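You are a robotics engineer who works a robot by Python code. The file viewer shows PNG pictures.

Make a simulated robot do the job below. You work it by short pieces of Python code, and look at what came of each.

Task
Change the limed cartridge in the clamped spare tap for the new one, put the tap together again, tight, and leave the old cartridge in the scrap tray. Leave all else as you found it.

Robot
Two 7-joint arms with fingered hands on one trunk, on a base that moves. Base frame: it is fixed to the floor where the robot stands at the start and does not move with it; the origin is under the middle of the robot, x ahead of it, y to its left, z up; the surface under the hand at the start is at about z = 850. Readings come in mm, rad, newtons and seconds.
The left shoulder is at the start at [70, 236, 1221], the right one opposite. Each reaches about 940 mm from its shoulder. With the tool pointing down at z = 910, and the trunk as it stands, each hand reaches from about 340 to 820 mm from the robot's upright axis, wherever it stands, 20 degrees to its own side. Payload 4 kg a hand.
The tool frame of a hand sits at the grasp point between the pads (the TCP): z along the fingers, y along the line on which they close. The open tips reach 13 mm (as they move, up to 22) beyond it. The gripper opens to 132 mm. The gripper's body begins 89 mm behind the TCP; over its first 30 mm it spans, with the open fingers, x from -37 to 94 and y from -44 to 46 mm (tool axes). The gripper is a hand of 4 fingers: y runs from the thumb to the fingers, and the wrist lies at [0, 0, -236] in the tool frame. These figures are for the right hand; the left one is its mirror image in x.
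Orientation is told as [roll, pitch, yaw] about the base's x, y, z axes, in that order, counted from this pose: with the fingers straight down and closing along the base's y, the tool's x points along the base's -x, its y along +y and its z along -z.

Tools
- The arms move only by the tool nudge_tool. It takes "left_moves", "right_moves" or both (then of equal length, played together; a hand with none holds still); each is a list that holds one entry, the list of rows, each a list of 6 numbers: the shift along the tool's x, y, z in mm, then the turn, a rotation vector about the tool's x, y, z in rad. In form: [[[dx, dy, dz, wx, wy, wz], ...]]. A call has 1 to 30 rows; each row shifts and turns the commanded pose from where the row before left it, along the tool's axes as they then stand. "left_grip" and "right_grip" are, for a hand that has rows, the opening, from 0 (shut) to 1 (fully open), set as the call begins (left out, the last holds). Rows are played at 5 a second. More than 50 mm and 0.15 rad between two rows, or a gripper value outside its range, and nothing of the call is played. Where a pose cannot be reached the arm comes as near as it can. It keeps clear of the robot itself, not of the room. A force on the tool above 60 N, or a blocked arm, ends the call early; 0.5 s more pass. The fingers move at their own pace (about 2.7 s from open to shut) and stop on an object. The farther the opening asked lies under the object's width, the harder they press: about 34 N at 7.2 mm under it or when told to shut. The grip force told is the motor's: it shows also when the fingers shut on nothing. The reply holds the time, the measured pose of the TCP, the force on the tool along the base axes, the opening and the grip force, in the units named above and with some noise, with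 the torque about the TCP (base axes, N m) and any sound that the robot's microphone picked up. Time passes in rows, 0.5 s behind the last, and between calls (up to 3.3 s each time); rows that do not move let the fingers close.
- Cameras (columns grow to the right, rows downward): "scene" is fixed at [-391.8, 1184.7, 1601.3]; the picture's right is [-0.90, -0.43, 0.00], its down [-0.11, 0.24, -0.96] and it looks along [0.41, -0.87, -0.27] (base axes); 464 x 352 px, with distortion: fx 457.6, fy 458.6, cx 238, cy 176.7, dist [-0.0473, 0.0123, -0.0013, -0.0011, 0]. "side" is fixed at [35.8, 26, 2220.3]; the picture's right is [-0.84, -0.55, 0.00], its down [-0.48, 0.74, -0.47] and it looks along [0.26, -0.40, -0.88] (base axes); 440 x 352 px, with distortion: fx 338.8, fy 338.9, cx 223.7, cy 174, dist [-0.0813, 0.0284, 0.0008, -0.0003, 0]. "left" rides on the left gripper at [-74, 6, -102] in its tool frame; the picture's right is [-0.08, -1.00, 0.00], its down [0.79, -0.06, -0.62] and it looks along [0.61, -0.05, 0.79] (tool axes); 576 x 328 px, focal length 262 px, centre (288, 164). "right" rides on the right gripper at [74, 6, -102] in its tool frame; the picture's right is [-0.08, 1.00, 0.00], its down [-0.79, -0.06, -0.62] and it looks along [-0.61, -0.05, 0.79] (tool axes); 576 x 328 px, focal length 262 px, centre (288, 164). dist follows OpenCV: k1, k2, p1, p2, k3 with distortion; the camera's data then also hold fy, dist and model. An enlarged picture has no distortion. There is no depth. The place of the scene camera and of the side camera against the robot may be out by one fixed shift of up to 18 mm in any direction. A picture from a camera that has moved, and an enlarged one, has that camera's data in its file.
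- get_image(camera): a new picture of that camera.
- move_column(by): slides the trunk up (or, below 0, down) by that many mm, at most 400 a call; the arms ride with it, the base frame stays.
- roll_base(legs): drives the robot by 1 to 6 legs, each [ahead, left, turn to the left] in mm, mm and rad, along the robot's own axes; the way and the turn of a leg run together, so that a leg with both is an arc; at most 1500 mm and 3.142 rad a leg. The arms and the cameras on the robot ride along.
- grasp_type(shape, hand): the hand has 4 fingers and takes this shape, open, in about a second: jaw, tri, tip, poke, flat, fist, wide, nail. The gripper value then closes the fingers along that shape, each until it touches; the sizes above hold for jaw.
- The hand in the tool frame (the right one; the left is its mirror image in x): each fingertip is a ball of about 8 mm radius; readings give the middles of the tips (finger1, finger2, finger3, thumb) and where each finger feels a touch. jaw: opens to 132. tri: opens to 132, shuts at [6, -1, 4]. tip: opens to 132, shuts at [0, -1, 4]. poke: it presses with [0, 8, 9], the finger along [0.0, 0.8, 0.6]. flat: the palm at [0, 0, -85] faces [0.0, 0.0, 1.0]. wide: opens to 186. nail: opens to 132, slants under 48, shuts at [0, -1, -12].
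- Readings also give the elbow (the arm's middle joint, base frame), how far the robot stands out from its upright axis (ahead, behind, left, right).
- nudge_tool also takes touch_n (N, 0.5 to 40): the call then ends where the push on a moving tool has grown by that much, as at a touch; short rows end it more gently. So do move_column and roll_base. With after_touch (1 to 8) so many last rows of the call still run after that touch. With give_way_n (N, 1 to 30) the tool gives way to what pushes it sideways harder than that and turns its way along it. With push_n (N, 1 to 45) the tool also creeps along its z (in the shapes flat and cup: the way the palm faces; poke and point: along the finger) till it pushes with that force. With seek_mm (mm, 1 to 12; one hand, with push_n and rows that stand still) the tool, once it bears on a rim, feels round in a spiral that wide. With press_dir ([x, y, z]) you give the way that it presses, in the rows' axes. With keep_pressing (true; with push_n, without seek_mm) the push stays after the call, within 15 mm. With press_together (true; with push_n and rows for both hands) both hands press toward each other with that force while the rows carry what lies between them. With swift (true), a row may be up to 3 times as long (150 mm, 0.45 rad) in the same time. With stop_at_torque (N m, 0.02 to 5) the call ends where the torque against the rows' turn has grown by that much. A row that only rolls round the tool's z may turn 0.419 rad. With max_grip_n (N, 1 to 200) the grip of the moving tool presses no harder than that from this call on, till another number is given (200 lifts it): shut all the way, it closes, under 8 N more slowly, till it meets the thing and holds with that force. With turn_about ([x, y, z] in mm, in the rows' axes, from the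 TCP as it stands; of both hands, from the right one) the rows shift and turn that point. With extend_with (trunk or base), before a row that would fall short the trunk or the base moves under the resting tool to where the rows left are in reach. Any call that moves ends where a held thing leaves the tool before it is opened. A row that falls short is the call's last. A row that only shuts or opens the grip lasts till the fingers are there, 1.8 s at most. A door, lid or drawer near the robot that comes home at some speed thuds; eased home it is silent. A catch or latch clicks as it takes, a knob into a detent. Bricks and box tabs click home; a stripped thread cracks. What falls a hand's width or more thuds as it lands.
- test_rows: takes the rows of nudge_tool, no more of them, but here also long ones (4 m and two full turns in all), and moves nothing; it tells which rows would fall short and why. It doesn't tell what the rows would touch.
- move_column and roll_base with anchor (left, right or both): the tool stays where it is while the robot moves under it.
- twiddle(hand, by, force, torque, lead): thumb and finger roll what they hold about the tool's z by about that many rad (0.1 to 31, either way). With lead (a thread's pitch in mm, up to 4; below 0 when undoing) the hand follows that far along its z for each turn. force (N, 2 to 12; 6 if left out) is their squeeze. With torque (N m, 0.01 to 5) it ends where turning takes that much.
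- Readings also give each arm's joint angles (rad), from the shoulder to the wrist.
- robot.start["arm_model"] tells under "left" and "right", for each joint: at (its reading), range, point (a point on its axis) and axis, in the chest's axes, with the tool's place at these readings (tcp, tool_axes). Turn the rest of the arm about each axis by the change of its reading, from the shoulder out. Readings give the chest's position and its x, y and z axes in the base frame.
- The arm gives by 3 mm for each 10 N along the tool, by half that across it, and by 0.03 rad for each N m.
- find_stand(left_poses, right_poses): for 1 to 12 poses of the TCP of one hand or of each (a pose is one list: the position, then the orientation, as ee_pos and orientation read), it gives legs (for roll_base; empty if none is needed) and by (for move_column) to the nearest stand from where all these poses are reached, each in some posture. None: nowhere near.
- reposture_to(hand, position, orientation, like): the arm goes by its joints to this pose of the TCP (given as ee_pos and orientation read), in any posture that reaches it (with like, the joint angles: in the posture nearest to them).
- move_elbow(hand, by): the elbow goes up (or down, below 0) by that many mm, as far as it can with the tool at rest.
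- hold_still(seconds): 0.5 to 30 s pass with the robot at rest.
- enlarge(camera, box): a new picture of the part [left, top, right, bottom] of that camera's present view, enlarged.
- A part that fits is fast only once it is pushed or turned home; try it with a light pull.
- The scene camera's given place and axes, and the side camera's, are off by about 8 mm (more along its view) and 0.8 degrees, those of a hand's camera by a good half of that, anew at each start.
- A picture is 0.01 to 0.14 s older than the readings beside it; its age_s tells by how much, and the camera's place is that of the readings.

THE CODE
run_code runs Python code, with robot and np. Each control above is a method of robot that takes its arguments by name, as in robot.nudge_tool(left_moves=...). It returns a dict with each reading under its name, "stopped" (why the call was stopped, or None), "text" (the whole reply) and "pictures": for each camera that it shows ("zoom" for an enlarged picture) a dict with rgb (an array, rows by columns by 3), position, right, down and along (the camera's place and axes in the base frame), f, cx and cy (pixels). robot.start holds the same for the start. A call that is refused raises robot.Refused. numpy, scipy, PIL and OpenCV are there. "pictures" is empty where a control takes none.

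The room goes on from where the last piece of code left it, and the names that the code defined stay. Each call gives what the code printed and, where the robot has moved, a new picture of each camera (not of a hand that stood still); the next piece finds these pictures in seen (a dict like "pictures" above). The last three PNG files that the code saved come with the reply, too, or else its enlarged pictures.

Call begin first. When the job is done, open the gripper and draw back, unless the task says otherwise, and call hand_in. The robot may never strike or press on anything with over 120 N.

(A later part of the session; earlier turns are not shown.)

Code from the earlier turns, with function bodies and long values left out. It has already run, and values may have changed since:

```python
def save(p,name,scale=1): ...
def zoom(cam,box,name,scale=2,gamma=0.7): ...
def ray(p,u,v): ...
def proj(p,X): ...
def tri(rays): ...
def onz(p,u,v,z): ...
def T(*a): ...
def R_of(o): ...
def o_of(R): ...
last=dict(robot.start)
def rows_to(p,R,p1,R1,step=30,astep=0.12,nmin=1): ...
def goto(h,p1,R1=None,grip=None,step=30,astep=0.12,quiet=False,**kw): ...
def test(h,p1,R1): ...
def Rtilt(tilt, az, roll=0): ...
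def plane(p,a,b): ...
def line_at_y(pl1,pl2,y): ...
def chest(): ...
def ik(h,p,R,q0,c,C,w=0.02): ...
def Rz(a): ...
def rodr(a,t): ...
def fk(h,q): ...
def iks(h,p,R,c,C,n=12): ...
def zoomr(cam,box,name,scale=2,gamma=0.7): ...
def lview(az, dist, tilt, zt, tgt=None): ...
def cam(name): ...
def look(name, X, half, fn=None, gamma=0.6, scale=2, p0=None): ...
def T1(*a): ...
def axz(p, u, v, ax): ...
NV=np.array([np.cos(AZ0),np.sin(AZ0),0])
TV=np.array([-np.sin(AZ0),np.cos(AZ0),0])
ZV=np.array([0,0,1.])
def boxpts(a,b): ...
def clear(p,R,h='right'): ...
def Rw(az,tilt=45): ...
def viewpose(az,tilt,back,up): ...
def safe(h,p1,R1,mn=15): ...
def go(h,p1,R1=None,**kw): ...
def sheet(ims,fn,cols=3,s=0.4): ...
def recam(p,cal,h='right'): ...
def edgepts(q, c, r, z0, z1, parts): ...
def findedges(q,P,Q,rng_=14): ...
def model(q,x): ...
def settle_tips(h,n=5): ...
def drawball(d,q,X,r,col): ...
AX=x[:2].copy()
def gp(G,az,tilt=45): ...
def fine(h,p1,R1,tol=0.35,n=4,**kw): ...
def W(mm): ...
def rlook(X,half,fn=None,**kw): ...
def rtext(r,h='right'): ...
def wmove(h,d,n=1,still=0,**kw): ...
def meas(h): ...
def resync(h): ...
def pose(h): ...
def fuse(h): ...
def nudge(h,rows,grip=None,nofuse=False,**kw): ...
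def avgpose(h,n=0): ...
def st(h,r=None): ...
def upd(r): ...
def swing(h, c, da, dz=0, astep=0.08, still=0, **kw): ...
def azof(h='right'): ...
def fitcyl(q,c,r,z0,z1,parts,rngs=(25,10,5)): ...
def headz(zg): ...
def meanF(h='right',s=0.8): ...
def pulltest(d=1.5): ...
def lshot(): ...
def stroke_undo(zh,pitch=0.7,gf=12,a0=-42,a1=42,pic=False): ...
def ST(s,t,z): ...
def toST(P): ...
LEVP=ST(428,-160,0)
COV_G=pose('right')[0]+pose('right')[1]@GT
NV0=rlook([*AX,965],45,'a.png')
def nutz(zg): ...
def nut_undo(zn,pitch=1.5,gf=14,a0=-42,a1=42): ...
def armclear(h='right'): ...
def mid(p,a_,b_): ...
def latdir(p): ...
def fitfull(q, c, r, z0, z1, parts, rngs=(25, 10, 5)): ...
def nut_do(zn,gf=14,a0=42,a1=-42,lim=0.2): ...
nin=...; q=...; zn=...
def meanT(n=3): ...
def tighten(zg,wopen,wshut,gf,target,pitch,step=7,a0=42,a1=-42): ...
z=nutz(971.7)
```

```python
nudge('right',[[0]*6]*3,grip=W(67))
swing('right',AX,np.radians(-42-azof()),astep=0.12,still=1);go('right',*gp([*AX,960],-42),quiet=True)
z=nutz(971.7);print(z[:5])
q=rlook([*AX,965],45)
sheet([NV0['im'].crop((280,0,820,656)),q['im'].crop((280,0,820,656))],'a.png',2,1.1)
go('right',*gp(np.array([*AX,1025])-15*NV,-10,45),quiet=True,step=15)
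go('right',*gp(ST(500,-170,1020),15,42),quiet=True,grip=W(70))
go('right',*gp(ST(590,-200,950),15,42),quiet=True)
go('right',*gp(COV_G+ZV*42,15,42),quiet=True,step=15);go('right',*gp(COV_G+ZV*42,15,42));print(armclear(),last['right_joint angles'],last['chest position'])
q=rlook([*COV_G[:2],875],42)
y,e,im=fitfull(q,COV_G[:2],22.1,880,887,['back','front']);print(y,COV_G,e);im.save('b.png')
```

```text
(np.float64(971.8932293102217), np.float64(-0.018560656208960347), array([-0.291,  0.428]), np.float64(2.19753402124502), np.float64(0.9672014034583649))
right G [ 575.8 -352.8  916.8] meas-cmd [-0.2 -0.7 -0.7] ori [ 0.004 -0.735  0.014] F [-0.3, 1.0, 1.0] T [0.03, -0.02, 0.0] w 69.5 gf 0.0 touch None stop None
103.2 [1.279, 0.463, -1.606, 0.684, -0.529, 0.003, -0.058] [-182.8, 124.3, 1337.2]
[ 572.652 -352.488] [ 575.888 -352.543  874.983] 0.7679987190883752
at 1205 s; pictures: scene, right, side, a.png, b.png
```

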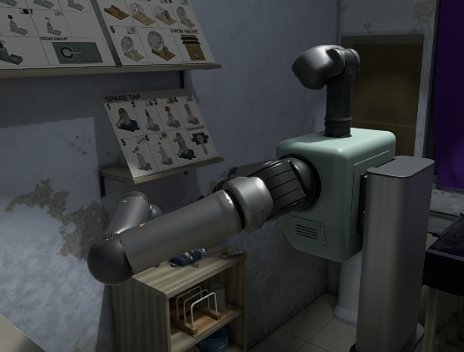

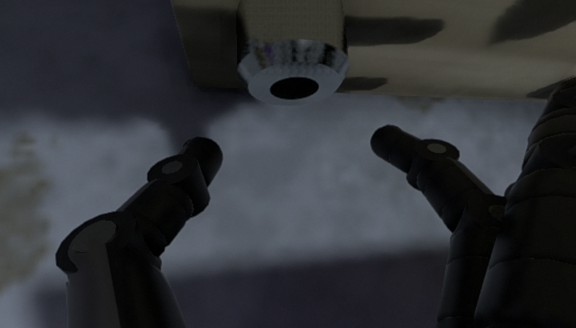

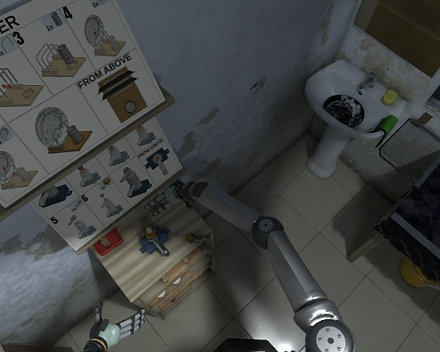

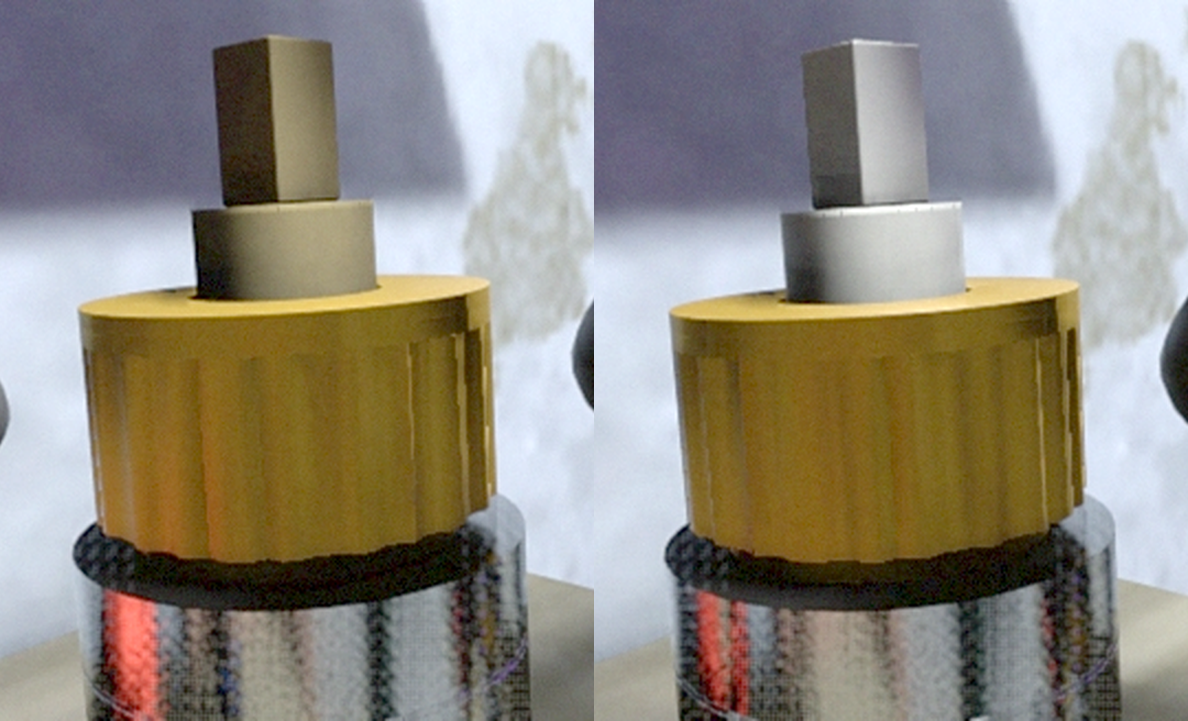

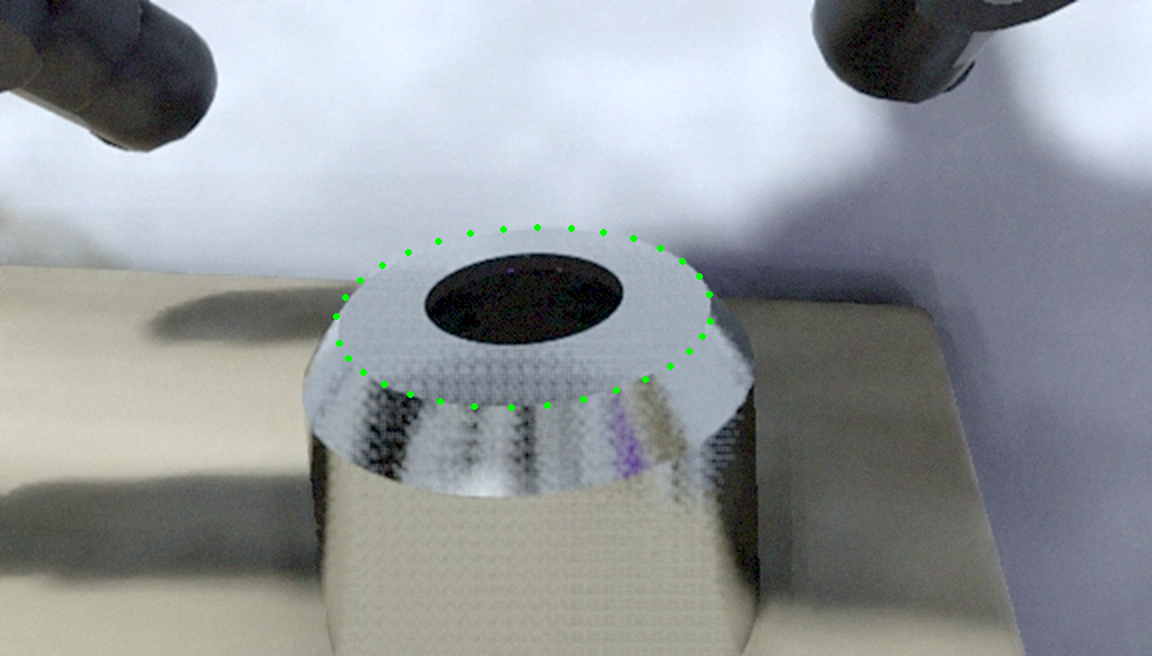

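```python
CG=np.array([574.8,-352.6,875.2])
go('right',*gp(CG,15,42),step=8,touch_n=4);go('right',*gp(CG,15,42),touch_n=4)
r=nudge('right',[[0]*6]*6,grip=W(42),max_grip_n=18);st('right')
wmove('right',[0,0,30],n=5);st('right')
go('right',*gp(ST(585,-200,955),15,42),step=15,quiet=True)
go('right',*gp(ST(520,-170,1034),15,42),step=15,quiet=True)
go('right',*gp([*AX,1033],0,42),step=12,astep=0.06,touch_n=3);go('right',*gp([*AX,1033],0,42))
r=wmove('right',[0,0,-30],n=10,touch_n=2.5);st('right')
q=rlook([*AX,980],48,'a.png');L=look('left',[*AX,975],46,'b.png')
```

```text
right G [ 574.7 -352.9  875.5] meas-cmd [-0.3 -1.1  0.9] ori [ 0.001 -0.734  0.003] F [0.8, 0.4, 0.6] T [-0.02, 0.0, -0.01] w 69.5 gf 0.2 touch None stop None
right G [ 574.8 -352.6  875.2] meas-cmd [-0.4 -1.3  1.1] ori [ 0.003 -0.734  0.003] F [-0.3, 0.4, 0.7] T [0.03, 0.0, 0.0] w 69.5 gf 0.0 touch None stop None
right G [ 574.8 -352.6  875.2] meas-cmd [-0.4 -1.2  1. ] ori [ 0.003 -0.734  0.003] F [0.6, 0.0, 0.4] T [-0.02, 0.0, 0.0] w 47.2 gf 17.9 touch [None, [0.3, 26.1, 5.8], None, [0.4, -27.6, 3.2]] stop None
right G [ 574.6 -352.6  905.2] meas-cmd [-0.6  0.   0.1] ori [ 0.003 -0.734  0.003] F [-0.3, -0.3, -0.4] T [0.01, -0.01, -0.03] w 47.2 gf 18.2 touch [None, [0.2, 25.3, 4.6], None, [0.4, -27.3, 2.4]] stop None
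right G [ 497.5 -173.1 1033.5] meas-cmd [0.4 0.8 0.9] ori [ 0.    -0.729 -0.246] F [0.3, -0.2, -1.2] T [-0.04, 0.03, 0.02] w 46.9 gf 17.6 touch [None, [-0.1, 25.8, 5.5], None, [-0.2, -26.2, 3.4]] stop None
right G [ 497.3 -173.5 1033.1] meas-cmd [-0.2  0.1  0.3] ori [ 0.    -0.729 -0.246] F [-0.2, -0.1, -0.2] T [-0.03, 0.01, -0.01] w 46.9 gf 18.2 touch [None, [0.0, 25.7, 4.8], None, [-0.3, -25.0, 2.6]] stop None
right G [ 497.6 -173.4 1003.3] meas-cmd [1.1 0.3 0.6] ori [ 0.    -0.729 -0.246] F [-0.8, -0.2, -0.5] T [-0.01, -0.02, 0.0] w 46.9 gf 17.8 touch [None, [-0.3, 26.2, 5.1], None, [-0.3, -25.0, 3.1]] stop None
at 1226 s; pictures: scene, right, side, a.png, b.png
```

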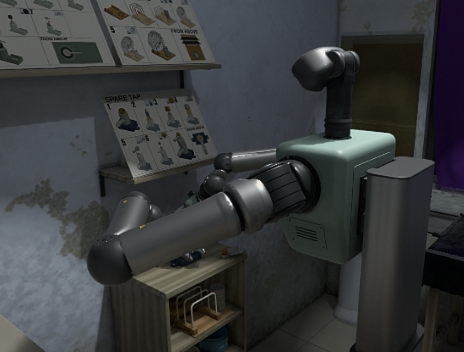

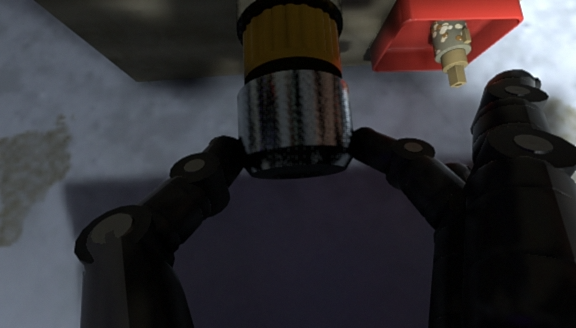

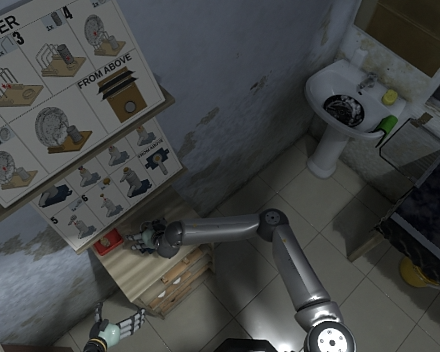

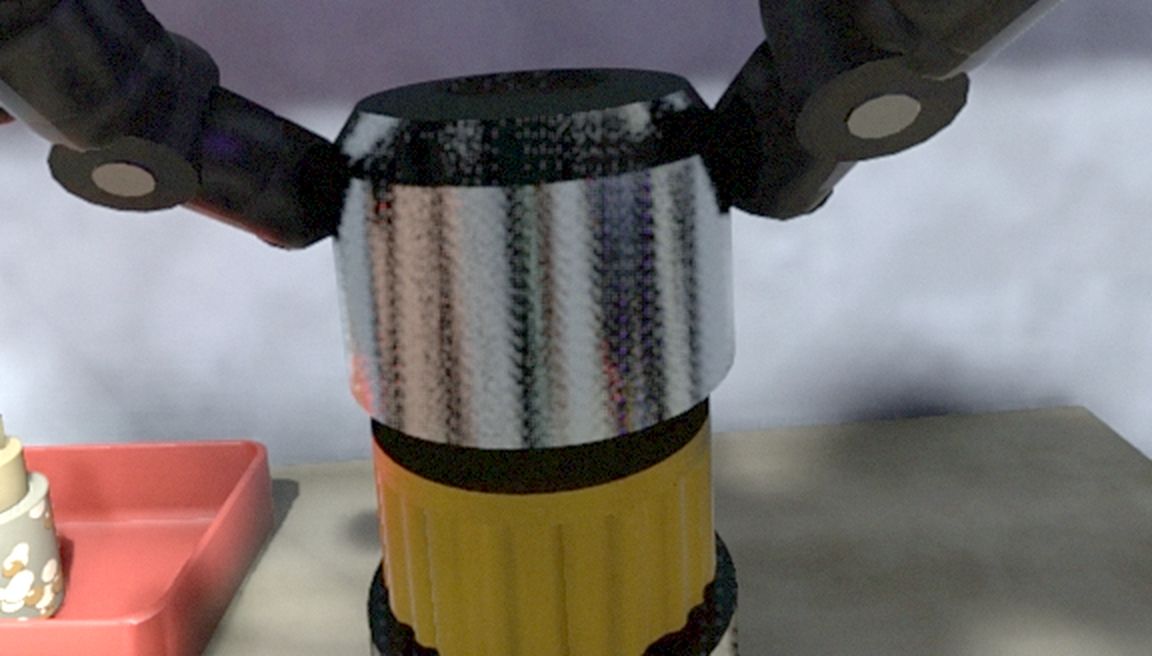

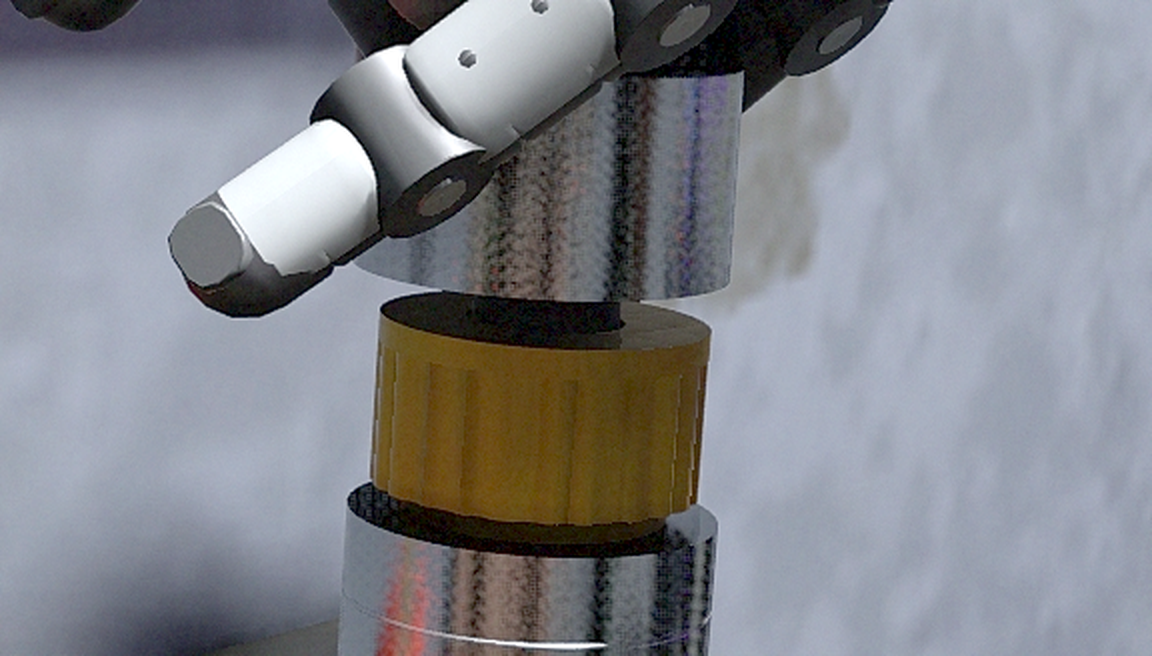

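```python
cR=mid(q,(350,375),(735,350));nR=mid(q,(372,430),(710,412))
cL=mid(L,(353,260),(729,283));nL=mid(L,(380,310),(711,332))
print(cR,nR,'\n',cL,nL)
dxy=np.linalg.solve(np.array([latdir(q),latdir(L)]),[nR[0]-cR[0],nL[0]-cL[0]]);print(dxy)
wmove('right',[*dxy,0],nofuse=True)
r=wmove('right',[0,0,-39],n=28,touch_n=3,nofuse=True);st('right');print(meanF())
q=rlook([*AX,965],45,'a.png');L=look('left',[*AX,965],46,'b.png')
```

```text
[ -0.69   26.61  978.425] [ -0.1   23.76 969.26] 
 [  4.885  26.305 982.28 ] [  3.835  23.225 975.28 ]
[-1.545  1.016]
right G [ 496.5 -172.4  970. ] meas-cmd [0. 0. 0.] ori [ 0.001 -0.729 -0.248] F [-0.4, -0.3, 1.1] T [0.07, -0.04, 0.04] w 46.9 gf 18.0 touch [None, [0.0, 26.8, 5.1], None, [-0.5, -26.3, 2.2]] stop stopped in row 28 (right hand): the force on the tool changed by as much as was asked; the commanded pose now lies on the row's line, as far along as the tool got
[-0.25 -0.12  1.44]
at 1233 s; pictures: scene, right, side, a.png, b.png
```

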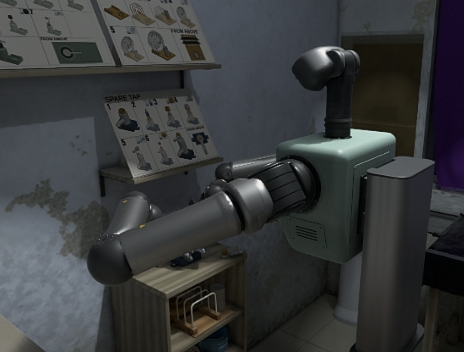

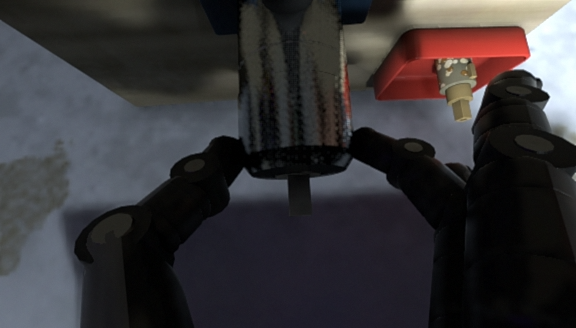

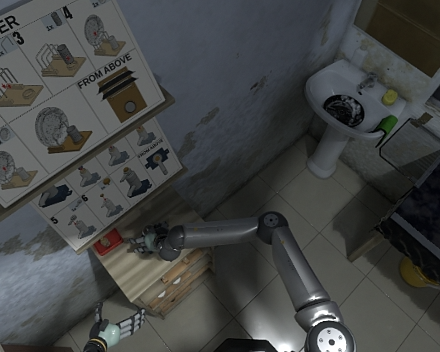

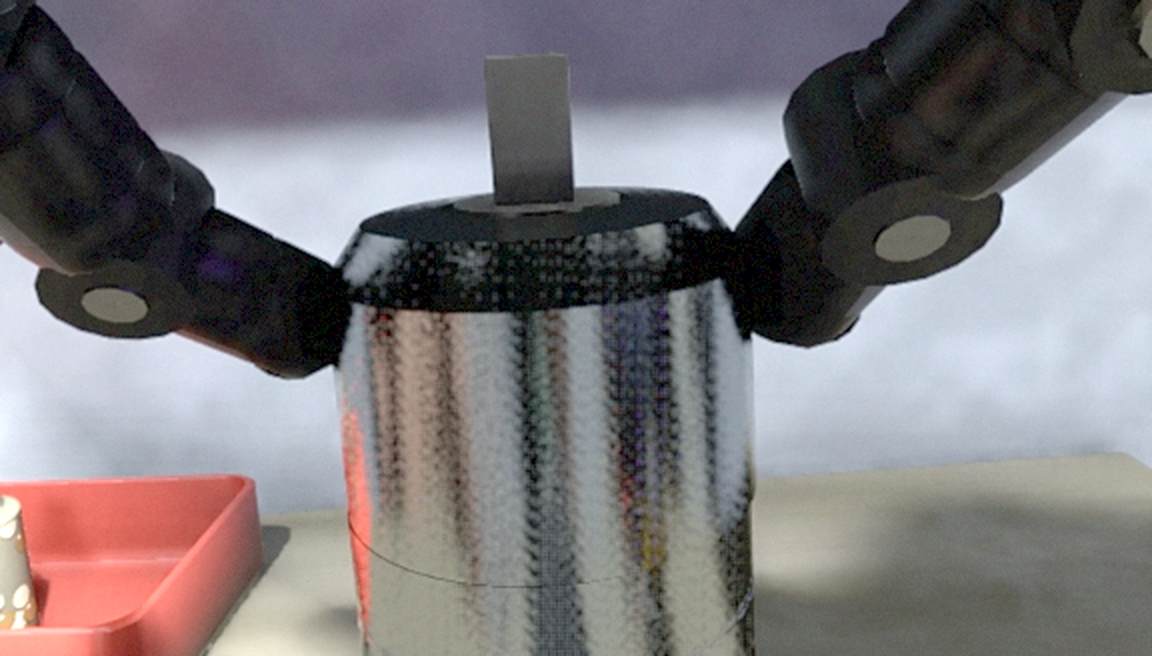

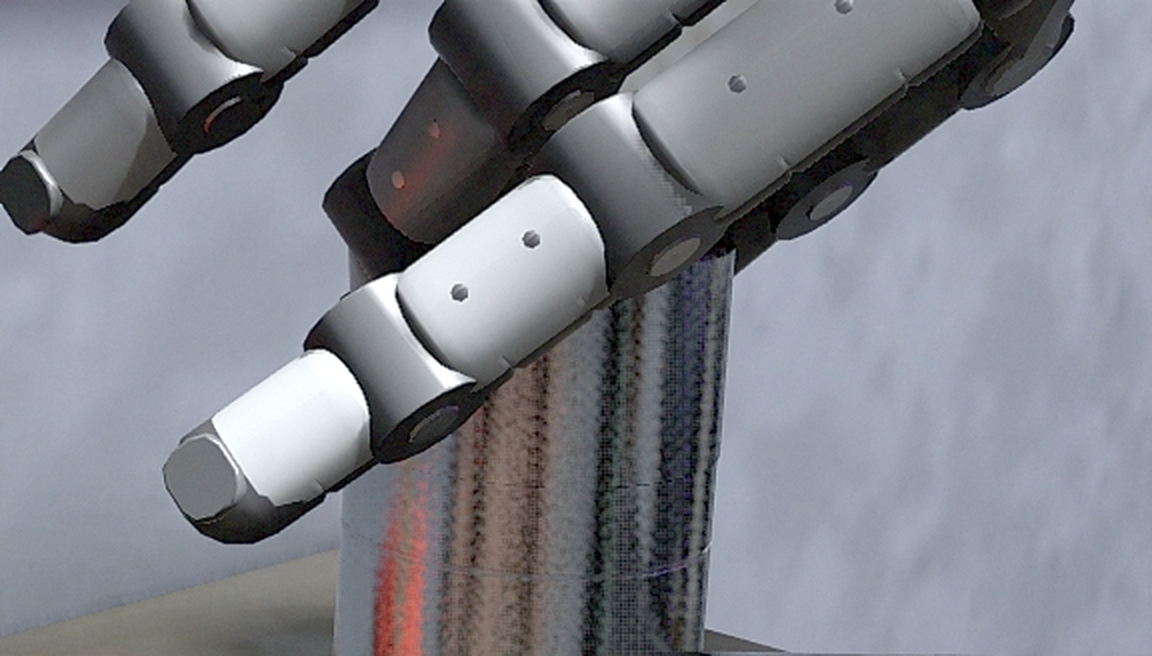

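```python
wmove('right',[0,0,-2.5],n=2,nofuse=True);print(meanF());wmove('right',[0,0,2],nofuse=True)
nudge('right',[[0]*6]*3,grip=W(68));resync('right')
wmove('right',[0,0,50],n=5,touch_n=4)
SV2=[]
for az in(-30,0,30):
    go('right',*gp(np.array([*AX,1035])-20*NV,az,40),quiet=True)
    SV2.append(rlook([*AX,985],35))
sheet([p['im'].crop((250,130,830,656)) for p in SV2],'a.png',3,1)
go('right',*gp(ST(440,-150,1000),40,38),quiet=True,grip=W(56))
LV=[]
for az,tl in((20,25),(48,25)):
    d=Rz(np.radians(az))@NV
    go('right',*gp(LEVP+ZV*935-30*d,az,tl),quiet=True,step=20);go('right',*gp(LEVP+ZV*935-30*d,az,tl),quiet=True)
    LV.append(rlook(LEVP+ZV*865-25*Rz(np.radians(45))@NV,55,gamma=0.5))
LV[0]['im'].save('b.png');LV[1]['im'].save('c.png')
```

```text
[-0.76 -0.77  3.61]
at 1250 s; pictures: scene, right, side, a.png, b.png, c.png
```

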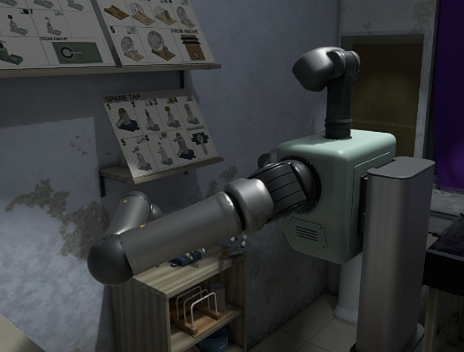

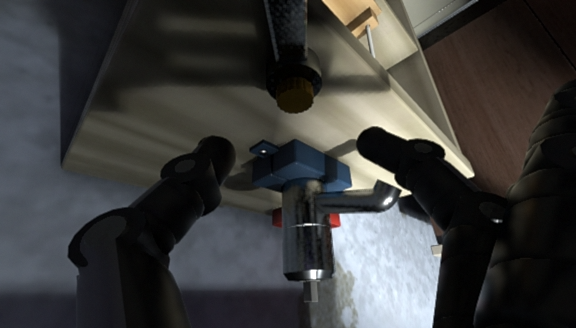

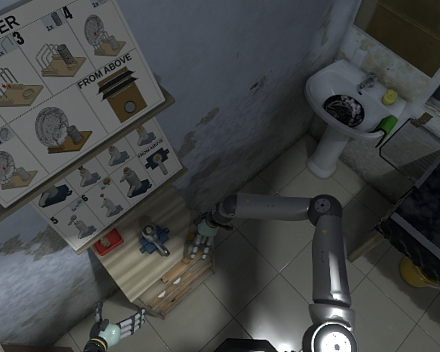

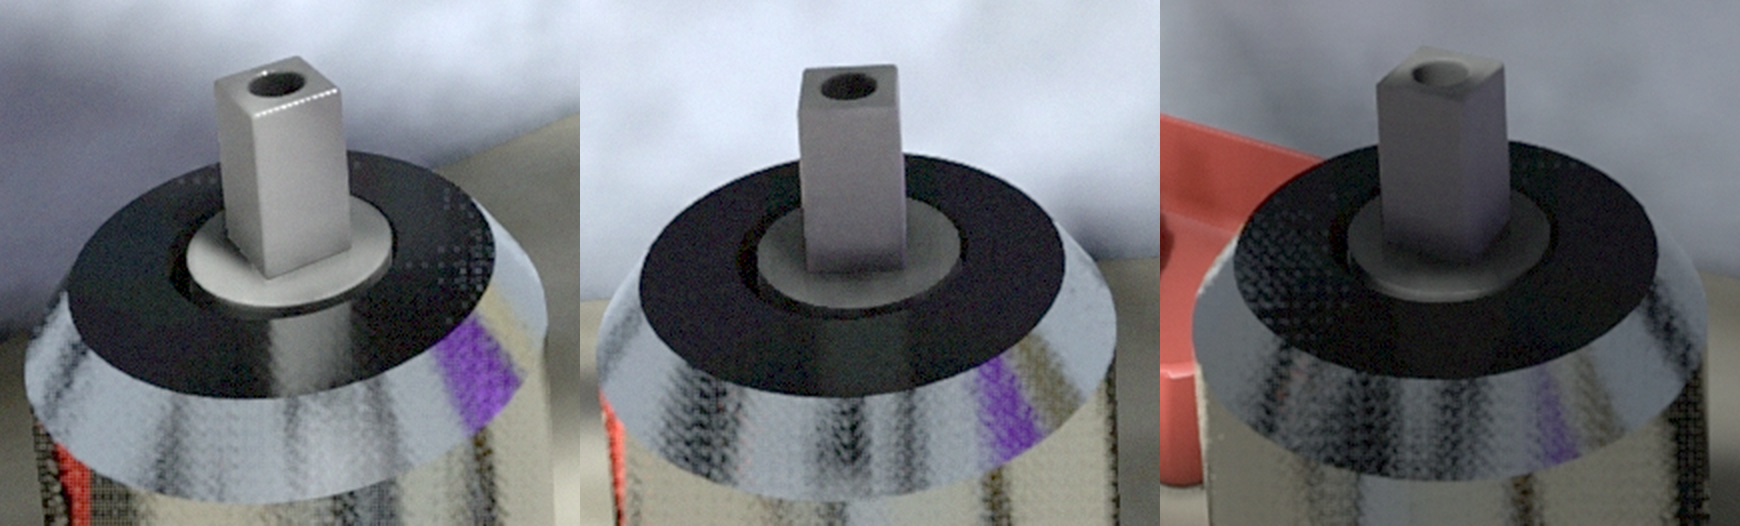

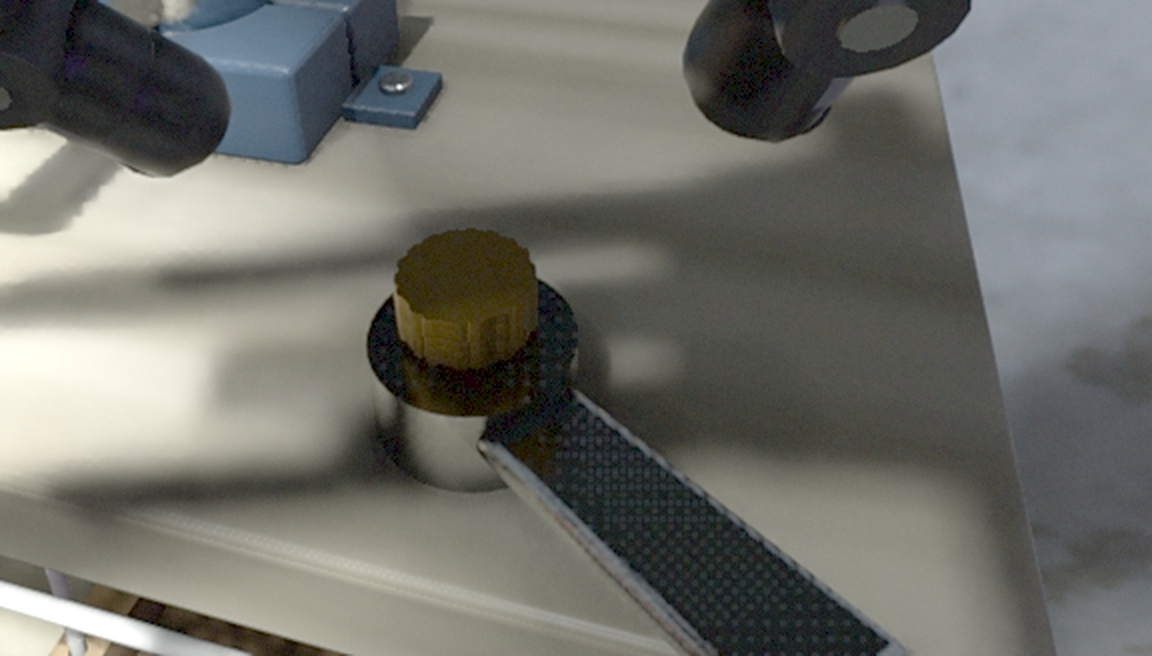

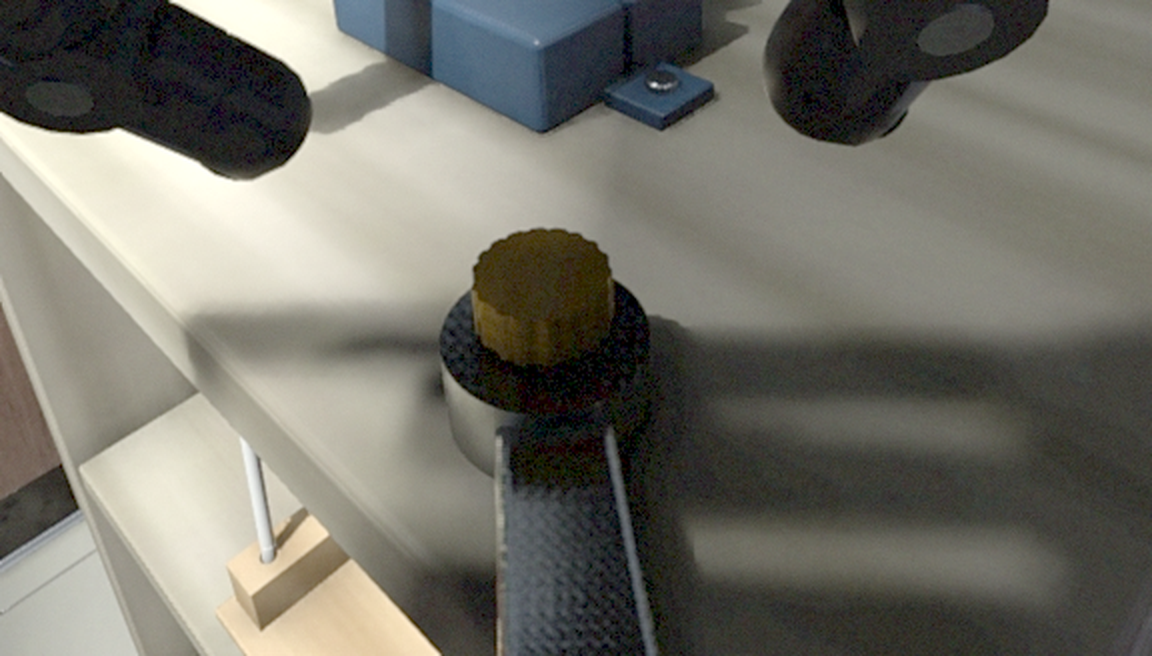

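```python
o=lambda i,u,v:(SV2[i],u-580*i+250,v+130)
STEM2,e=T1(o(0,276,84),o(1,849,86),o(2,1441,73));print('stem',STEM2,toST(STEM2),e)
cs={}
for nm,k in dict(FL=[(255,118),(798,111),(1377,85)],FR=[(340,89),(898,107),(1467,98)],BR=[(298,56),(896,64),(1505,61)],BL=[(213,81),(803,68),(1421,47)]).items():
    Y,e=T1(*[o(i,*k[i]) for i in range(3)]);D=Y-STEM2;cs[nm]=np.array([D@NV,D@TV])
d=cs['FR']+cs['BR']-cs['FL']-cs['BL'];d2=cs['BR']+cs['BL']-cs['FR']-cs['FL']
print('stem heading',np.degrees(np.arctan2(d[1],d[0]))+90,np.degrees(np.arctan2(d2[1],d2[0])))
HB,e=T1((LV[0],472,341),(LV[1],545,342));print('hub',HB,e);print(T1((LV[0],466,273),(LV[1],542,274)))
for p in LV:print(fitfull(p,HB[:2],19,860,868.3,['back'])[:2])
for a_,b_ in(((496,440),(498,655)),((613,428),(655,655))):
    A=onz(LV[1],*a_,864);B=onz(LV[1],*b_,869);D=B-A;print(np.degrees(np.arctan2(D@TV,D@NV))+180,np.linalg.norm(D))
A=onz(LV[1],576,655,869)-HB;print(np.degrees(np.arctan2(A@TV,A@NV))+180)
```

```text
stem [ 495.581 -173.581 1000.156] [ 523.1  -45.8 1000.2] [0.1 0.4 0.5]
stem heading -0.9027371411368819 -1.889026560199597
hub [ 373.48  -261.758  865.363] [0.2 0.2]
(array([ 374.506, -261.129,  880.425]), array([0.1, 0.1]))
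(array([ 371.997, -262.164]), np.float64(0.5571768845245264))
(array([ 374.799, -261.092]), np.float64(3.0573699865308335))
49.129466843027615 38.49346931937292
49.95429298839454 40.86223586647684
49.82960349648653
at 1250 s; pictures: none, as the robot has not moved
```

```python
LG=np.array([373.9,-261.4,860.8])
go('right',*gp(LG+ZV*45,49.8,42),quiet=True,step=12,astep=0.06);go('right',*gp(LG+ZV*45,49.8,42),quiet=True)
go('right',*gp(LG,49.8,42),step=8,touch_n=4);go('right',*gp(LG,49.8,42),touch_n=4)
q0=rlook(LG,40);L0=look('left',LG+ZV*5-15*NV,45)
r=nudge('right',[[0]*6]*6,grip=W(24),max_grip_n=25);st('right')
wmove('right',[0,0,30],n=6);st('right')
q1=rlook(LG+ZV*30,40);L1_=look('left',LG+ZV*35-15*NV,45)
sheet([q0['im'],q1['im'],L0['im'],L1_['im']],'a.png',2,0.6)
```

```text
right G [ 374.  -261.3  861. ] meas-cmd [0.3 0.5 0.6] ori [ 0.002 -0.731  0.615] F [-0.2, 0.1, 0.6] T [0.0, -0.02, 0.01] w 56.0 gf 0.1 touch [None, None, None, [6.7, -43.5, 13.7]] stop None
right G [ 373.9 -261.4  860.8] meas-cmd [0.4 0.6 0.8] ori [ 0.001 -0.731  0.615] F [0.1, 0.5, 0.2] T [0.01, 0.0, -0.03] w 56.0 gf 0.0 touch None stop None
right G [ 373.9 -261.4  860.8] meas-cmd [0.1 0.7 0.5] ori [-0.003 -0.73   0.618] F [0.2, 1.1, 1.4] T [0.0, -0.03, -0.02] w 34.5 gf 11.4 touch [None, [1.0, 18.5, 3.2], None, [1.7, -20.1, 4.5]] stop None
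right G [ 373.8 -261.3  890.8] meas-cmd [-0.4  0.3  0.1] ori [-0.001 -0.731  0.617] F [-0.7, 0.0, -1.3] T [0.02, -0.04, -0.02] w 30.8 gf 25.1 touch [None, [1.1, 17.1, 2.3], None, [1.0, -18.3, 0.5]] stop None
at 1258 s; pictures: scene, right, side, a.png
```

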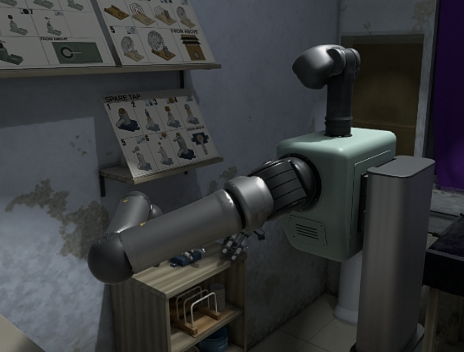

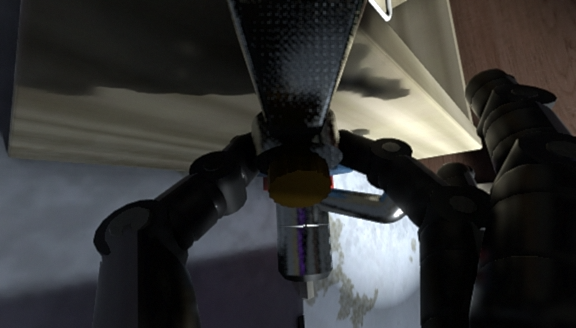

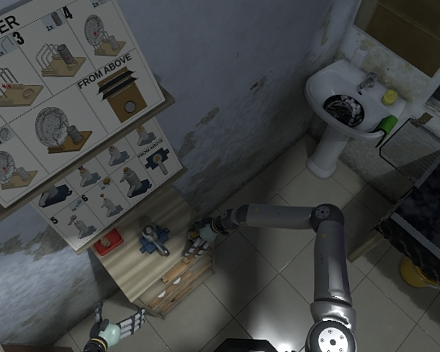

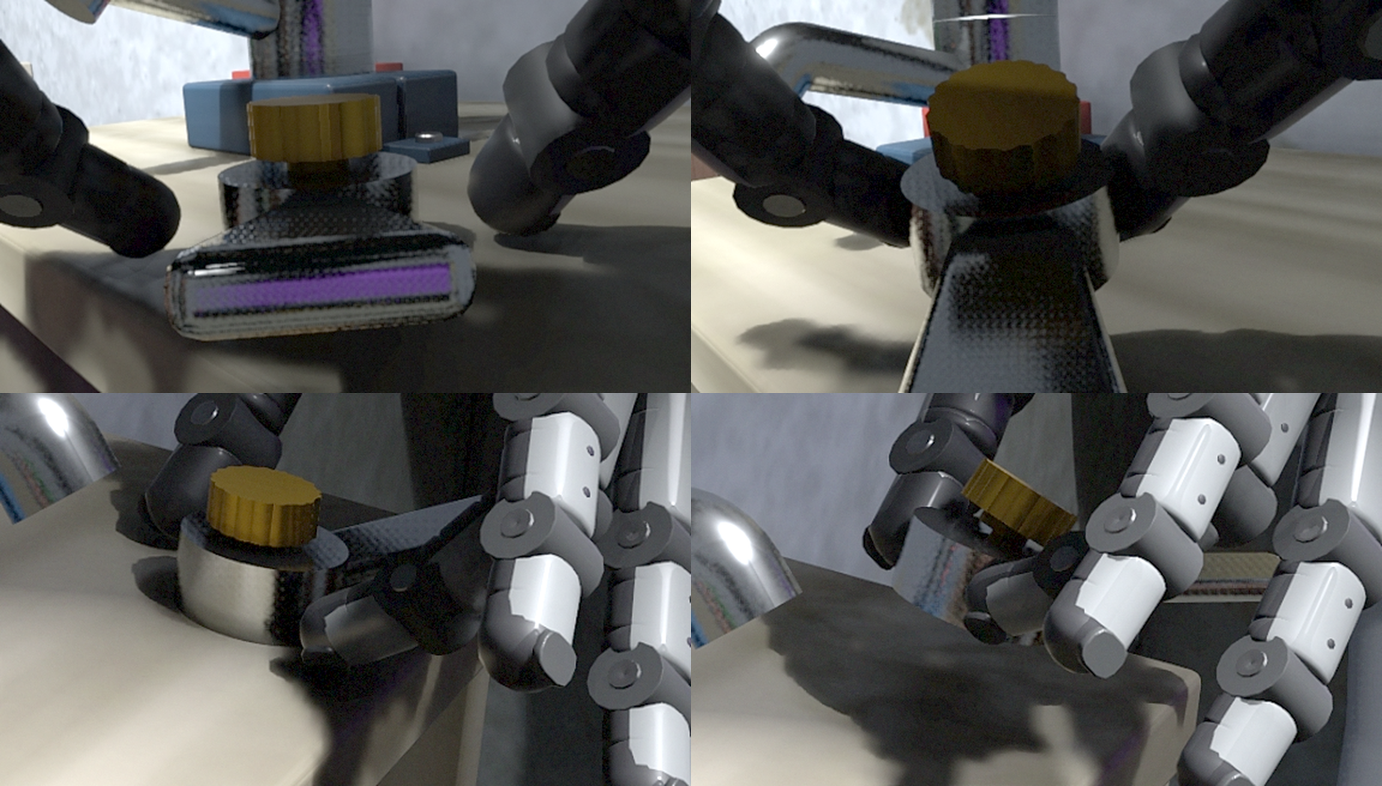

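```python
go('right',*gp(LG+ZV*22,49.8,20),astep=0.06)
q1=rlook(LG+ZV*22,40);L1_=look('left',LG+ZV*27-15*NV,45)
sheet([q1['im'],L1_['im']],'a.png',2,0.6)
```

```text
right G [ 374.2 -261.1  882.6] meas-cmd [ 1.2  1.3 -0.6] ori [-0.002 -0.352  0.62 ] F [-0.5, 0.3, -1.3] T [0.0, -0.06, -0.01] w 30.8 gf 25.2 touch [None, [0.9, 16.9, 2.1], None, [1.3, -17.1, 0.7]] stop None
at 1260 s; pictures: scene, right, side, a.png
```

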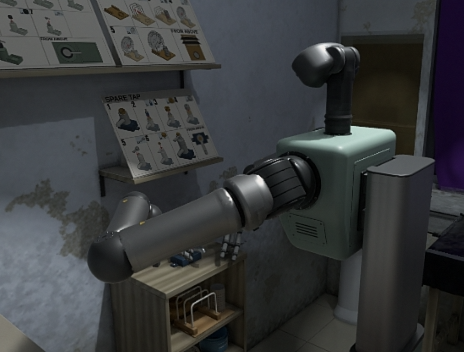

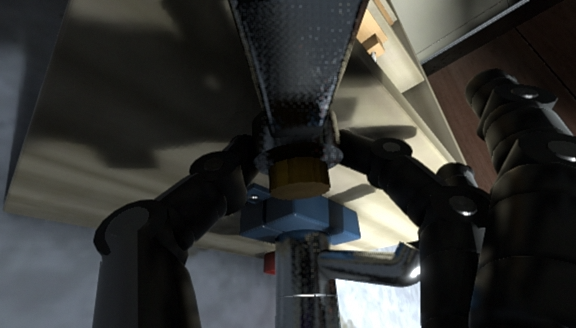

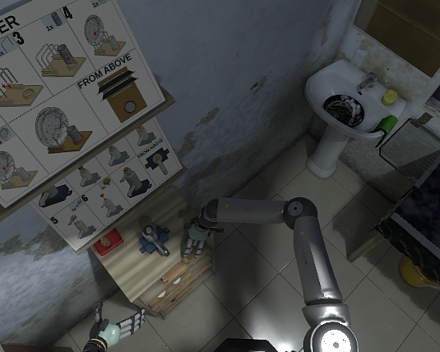

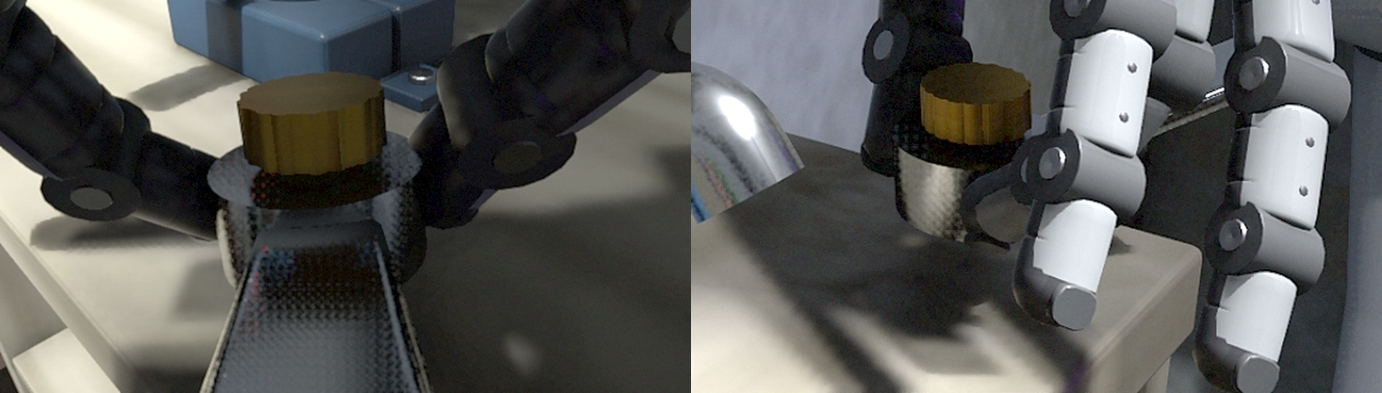

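```python
r=wmove('right',[0,0,-24],n=20,touch_n=2.5);st('right')
nudge('right',[[0]*6]*2,grip=W(38));nudge('right',[[0]*6]*3,grip=W(52));st('right')
wmove('right',[0,0,40],n=5,touch_n=4)
LV=[]
for az,tl in((20,25),(48,25)):
    d=Rz(np.radians(az))@NV
    go('right',*gp(LEVP+ZV*935-30*d,az,tl),quiet=True,step=20);go('right',*gp(LEVP+ZV*935-30*d,az,tl),quiet=True)
    LV.append(rlook(LEVP+ZV*865-25*Rz(np.radians(45))@NV,55,gamma=0.5))
LV[0]['im'].save('b.png');LV[1]['im'].save('c.png')
```

```text
right G [ 373.7 -259.8  859.1] meas-cmd [0. 0. 0.] ori [-0.002 -0.353  0.622] F [-0.1, -0.4, -0.2] T [-0.05, -0.04, -0.01] w 30.8 gf 24.8 touch [None, [0.9, 17.7, 1.8], None, [0.9, -18.9, 1.1]] stop stopped in row 20 (right hand): the force on the tool changed by as much as was asked; the commanded pose now lies on the row's line, as far along as the tool got
right G [ 373.7 -259.8  859.1] meas-cmd [-0.2  0.   0.1] ori [-0.001 -0.353  0.622] F [0.8, -0.1, -0.7] T [-0.03, -0.03, -0.01] w 39.8 gf 0.0 touch [None, [0.1, 13.7, 1.9], None, [2.4, -25.0, 4.9]] stop None
at 1273 s; pictures: scene, right, side, b.png, c.png
```

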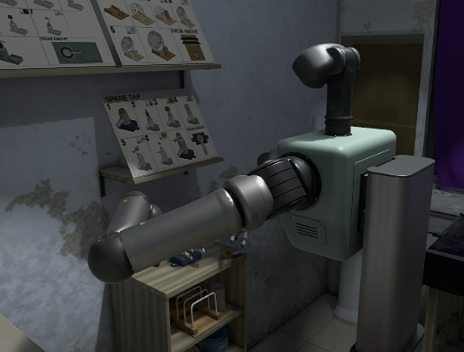

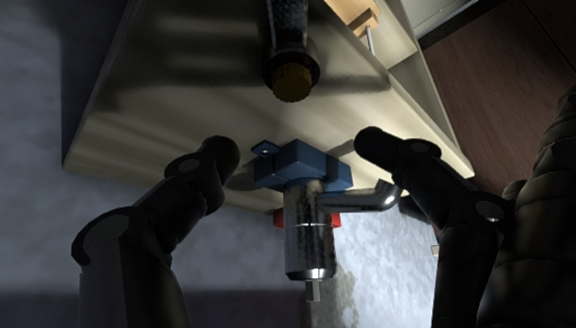

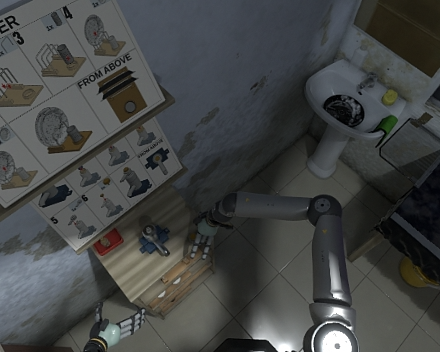

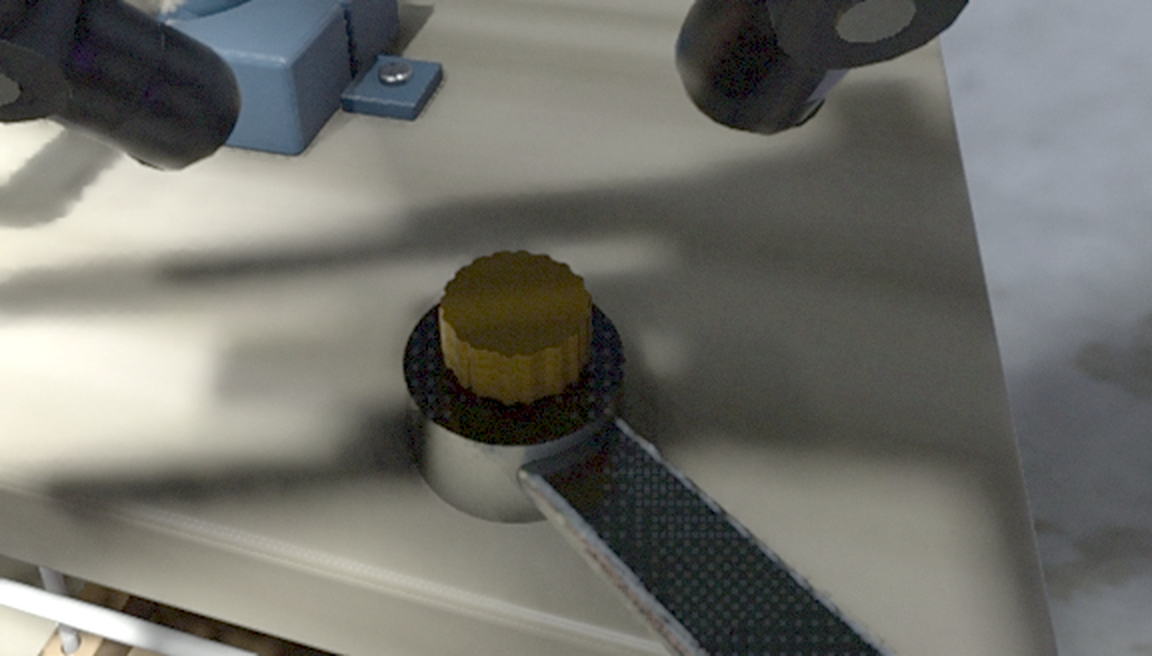

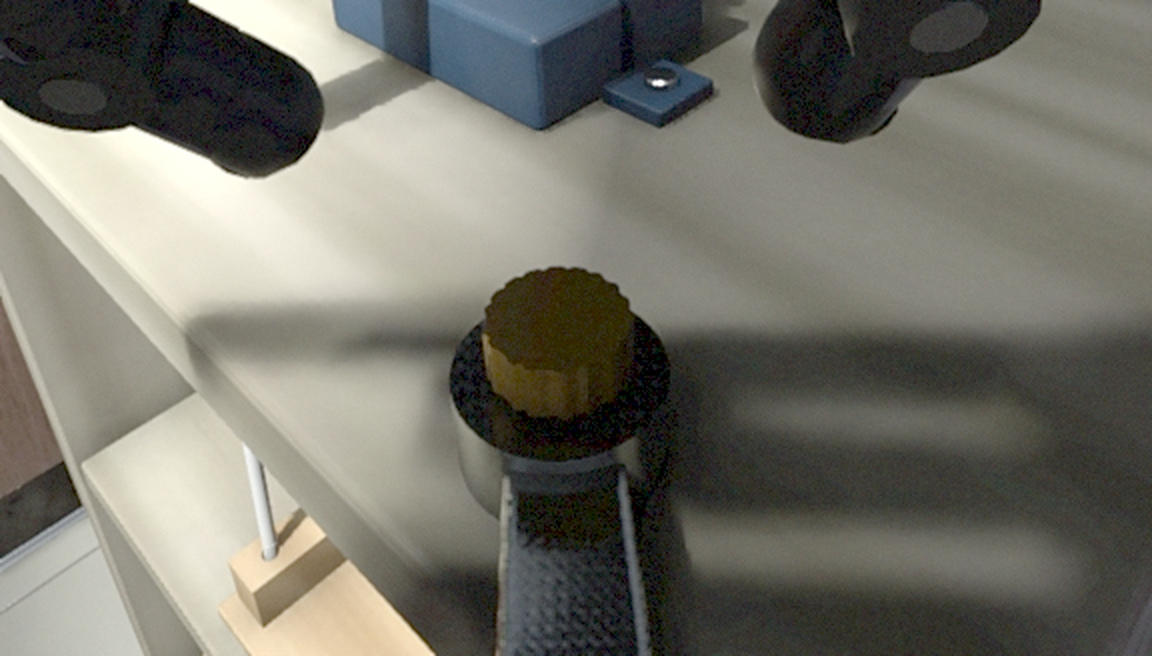

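```python
HB,e=T1((LV[0],514,364),(LV[1],560,377));print('hub',HB,e,toST(HB));HD,e=T1((LV[0],515,303),(LV[1],558,319));print(HD,e)
hs=[]
for a_,b_ in(((501,490),(497,655)),((626,470),(650,655))):
    A=onz(LV[1],*a_,864);B=onz(LV[1],*b_,868.5);D=B-A;hs.append(np.degrees(np.arctan2(D@TV,D@NV))+180)
A=onz(LV[1],573.5,655,868.5)-HB;print(hs,np.degrees(np.arctan2(A@TV,A@NV))+180)
LAZ=float(np.mean(hs));d=Rz(np.radians(LAZ))@NV
LG=np.array([HB[0],HB[1],862.5])-d*0.7
go('right',*gp(LG+ZV*45,LAZ,42),quiet=True,step=12,astep=0.06);go('right',*gp(LG+ZV*45,LAZ,42),quiet=True)
go('right',*gp(LG,LAZ,42),step=8,touch_n=4);go('right',*gp(LG,LAZ,42),touch_n=4)
q0=rlook(LG,40);L0=look('left',LG+ZV*5-15*NV,45)
r=nudge('right',[[0]*6]*8,grip=W(20),max_grip_n=26);st('right')
r=upd(robot.hold_still(seconds=2));st('right');print(r['right_fingertips'])
q1=rlook(LG,40);L1_=look('left',LG+ZV*5-15*NV,45)
sheet([q0['im'],q1['im'],L0['im'],L1_['im']],'a.png',2,0.6)
```

```text
hub [ 366.138 -268.943  866.197] [0.5 0.5] [ 421.2 -170.2  866.2]
[ 365.659 -269.36   880.315] [0.4 0.4]
[np.float64(47.69445958986407), np.float64(47.41093445235359)] 47.438140694091345
right G [ 365.3 -269.2  862.4] meas-cmd [-0.9  0.5 -0.3] ori [ 0.005 -0.732  0.579] F [0.4, -0.7, 0.2] T [0.02, 0.0, 0.01] w 52.3 gf 0.1 touch None stop None
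right G [ 365.5 -269.2  862.5] meas-cmd [-0.2  0.4  0.1] ori [ 0.005 -0.732  0.579] F [0.0, -0.1, -0.4] T [0.01, 0.0, -0.01] w 52.3 gf 0.1 touch None stop None
right G [ 365.5 -269.2  862.5] meas-cmd [-0.1  0.6 -0.2] ori [ 0.005 -0.732  0.579] F [-0.3, -0.5, 0.0] T [0.01, 0.02, 0.02] w 31.8 gf 25.4 touch [None, [-1.4, 16.8, 4.0], None, [-0.7, -18.2, 2.7]] stop None
right G [ 365.5 -269.2  862.5] meas-cmd [-0.1  0.6 -0.2] ori [ 0.005 -0.732  0.579] F [1.5, -0.6, -0.4] T [-0.01, 0.0, -0.02] w 31.8 gf 26.5 touch [None, [-1.0, 16.5, 3.6], None, [-0.3, -17.1, 3.3]] stop None
[[22.9, 78.5, 3.8], [0.4, 21.9, 4.6], [-22.7, 79.7, 2.4], [-0.2, -24.0, 2.7]]
at 1281 s; pictures: scene, right, side, a.png
```

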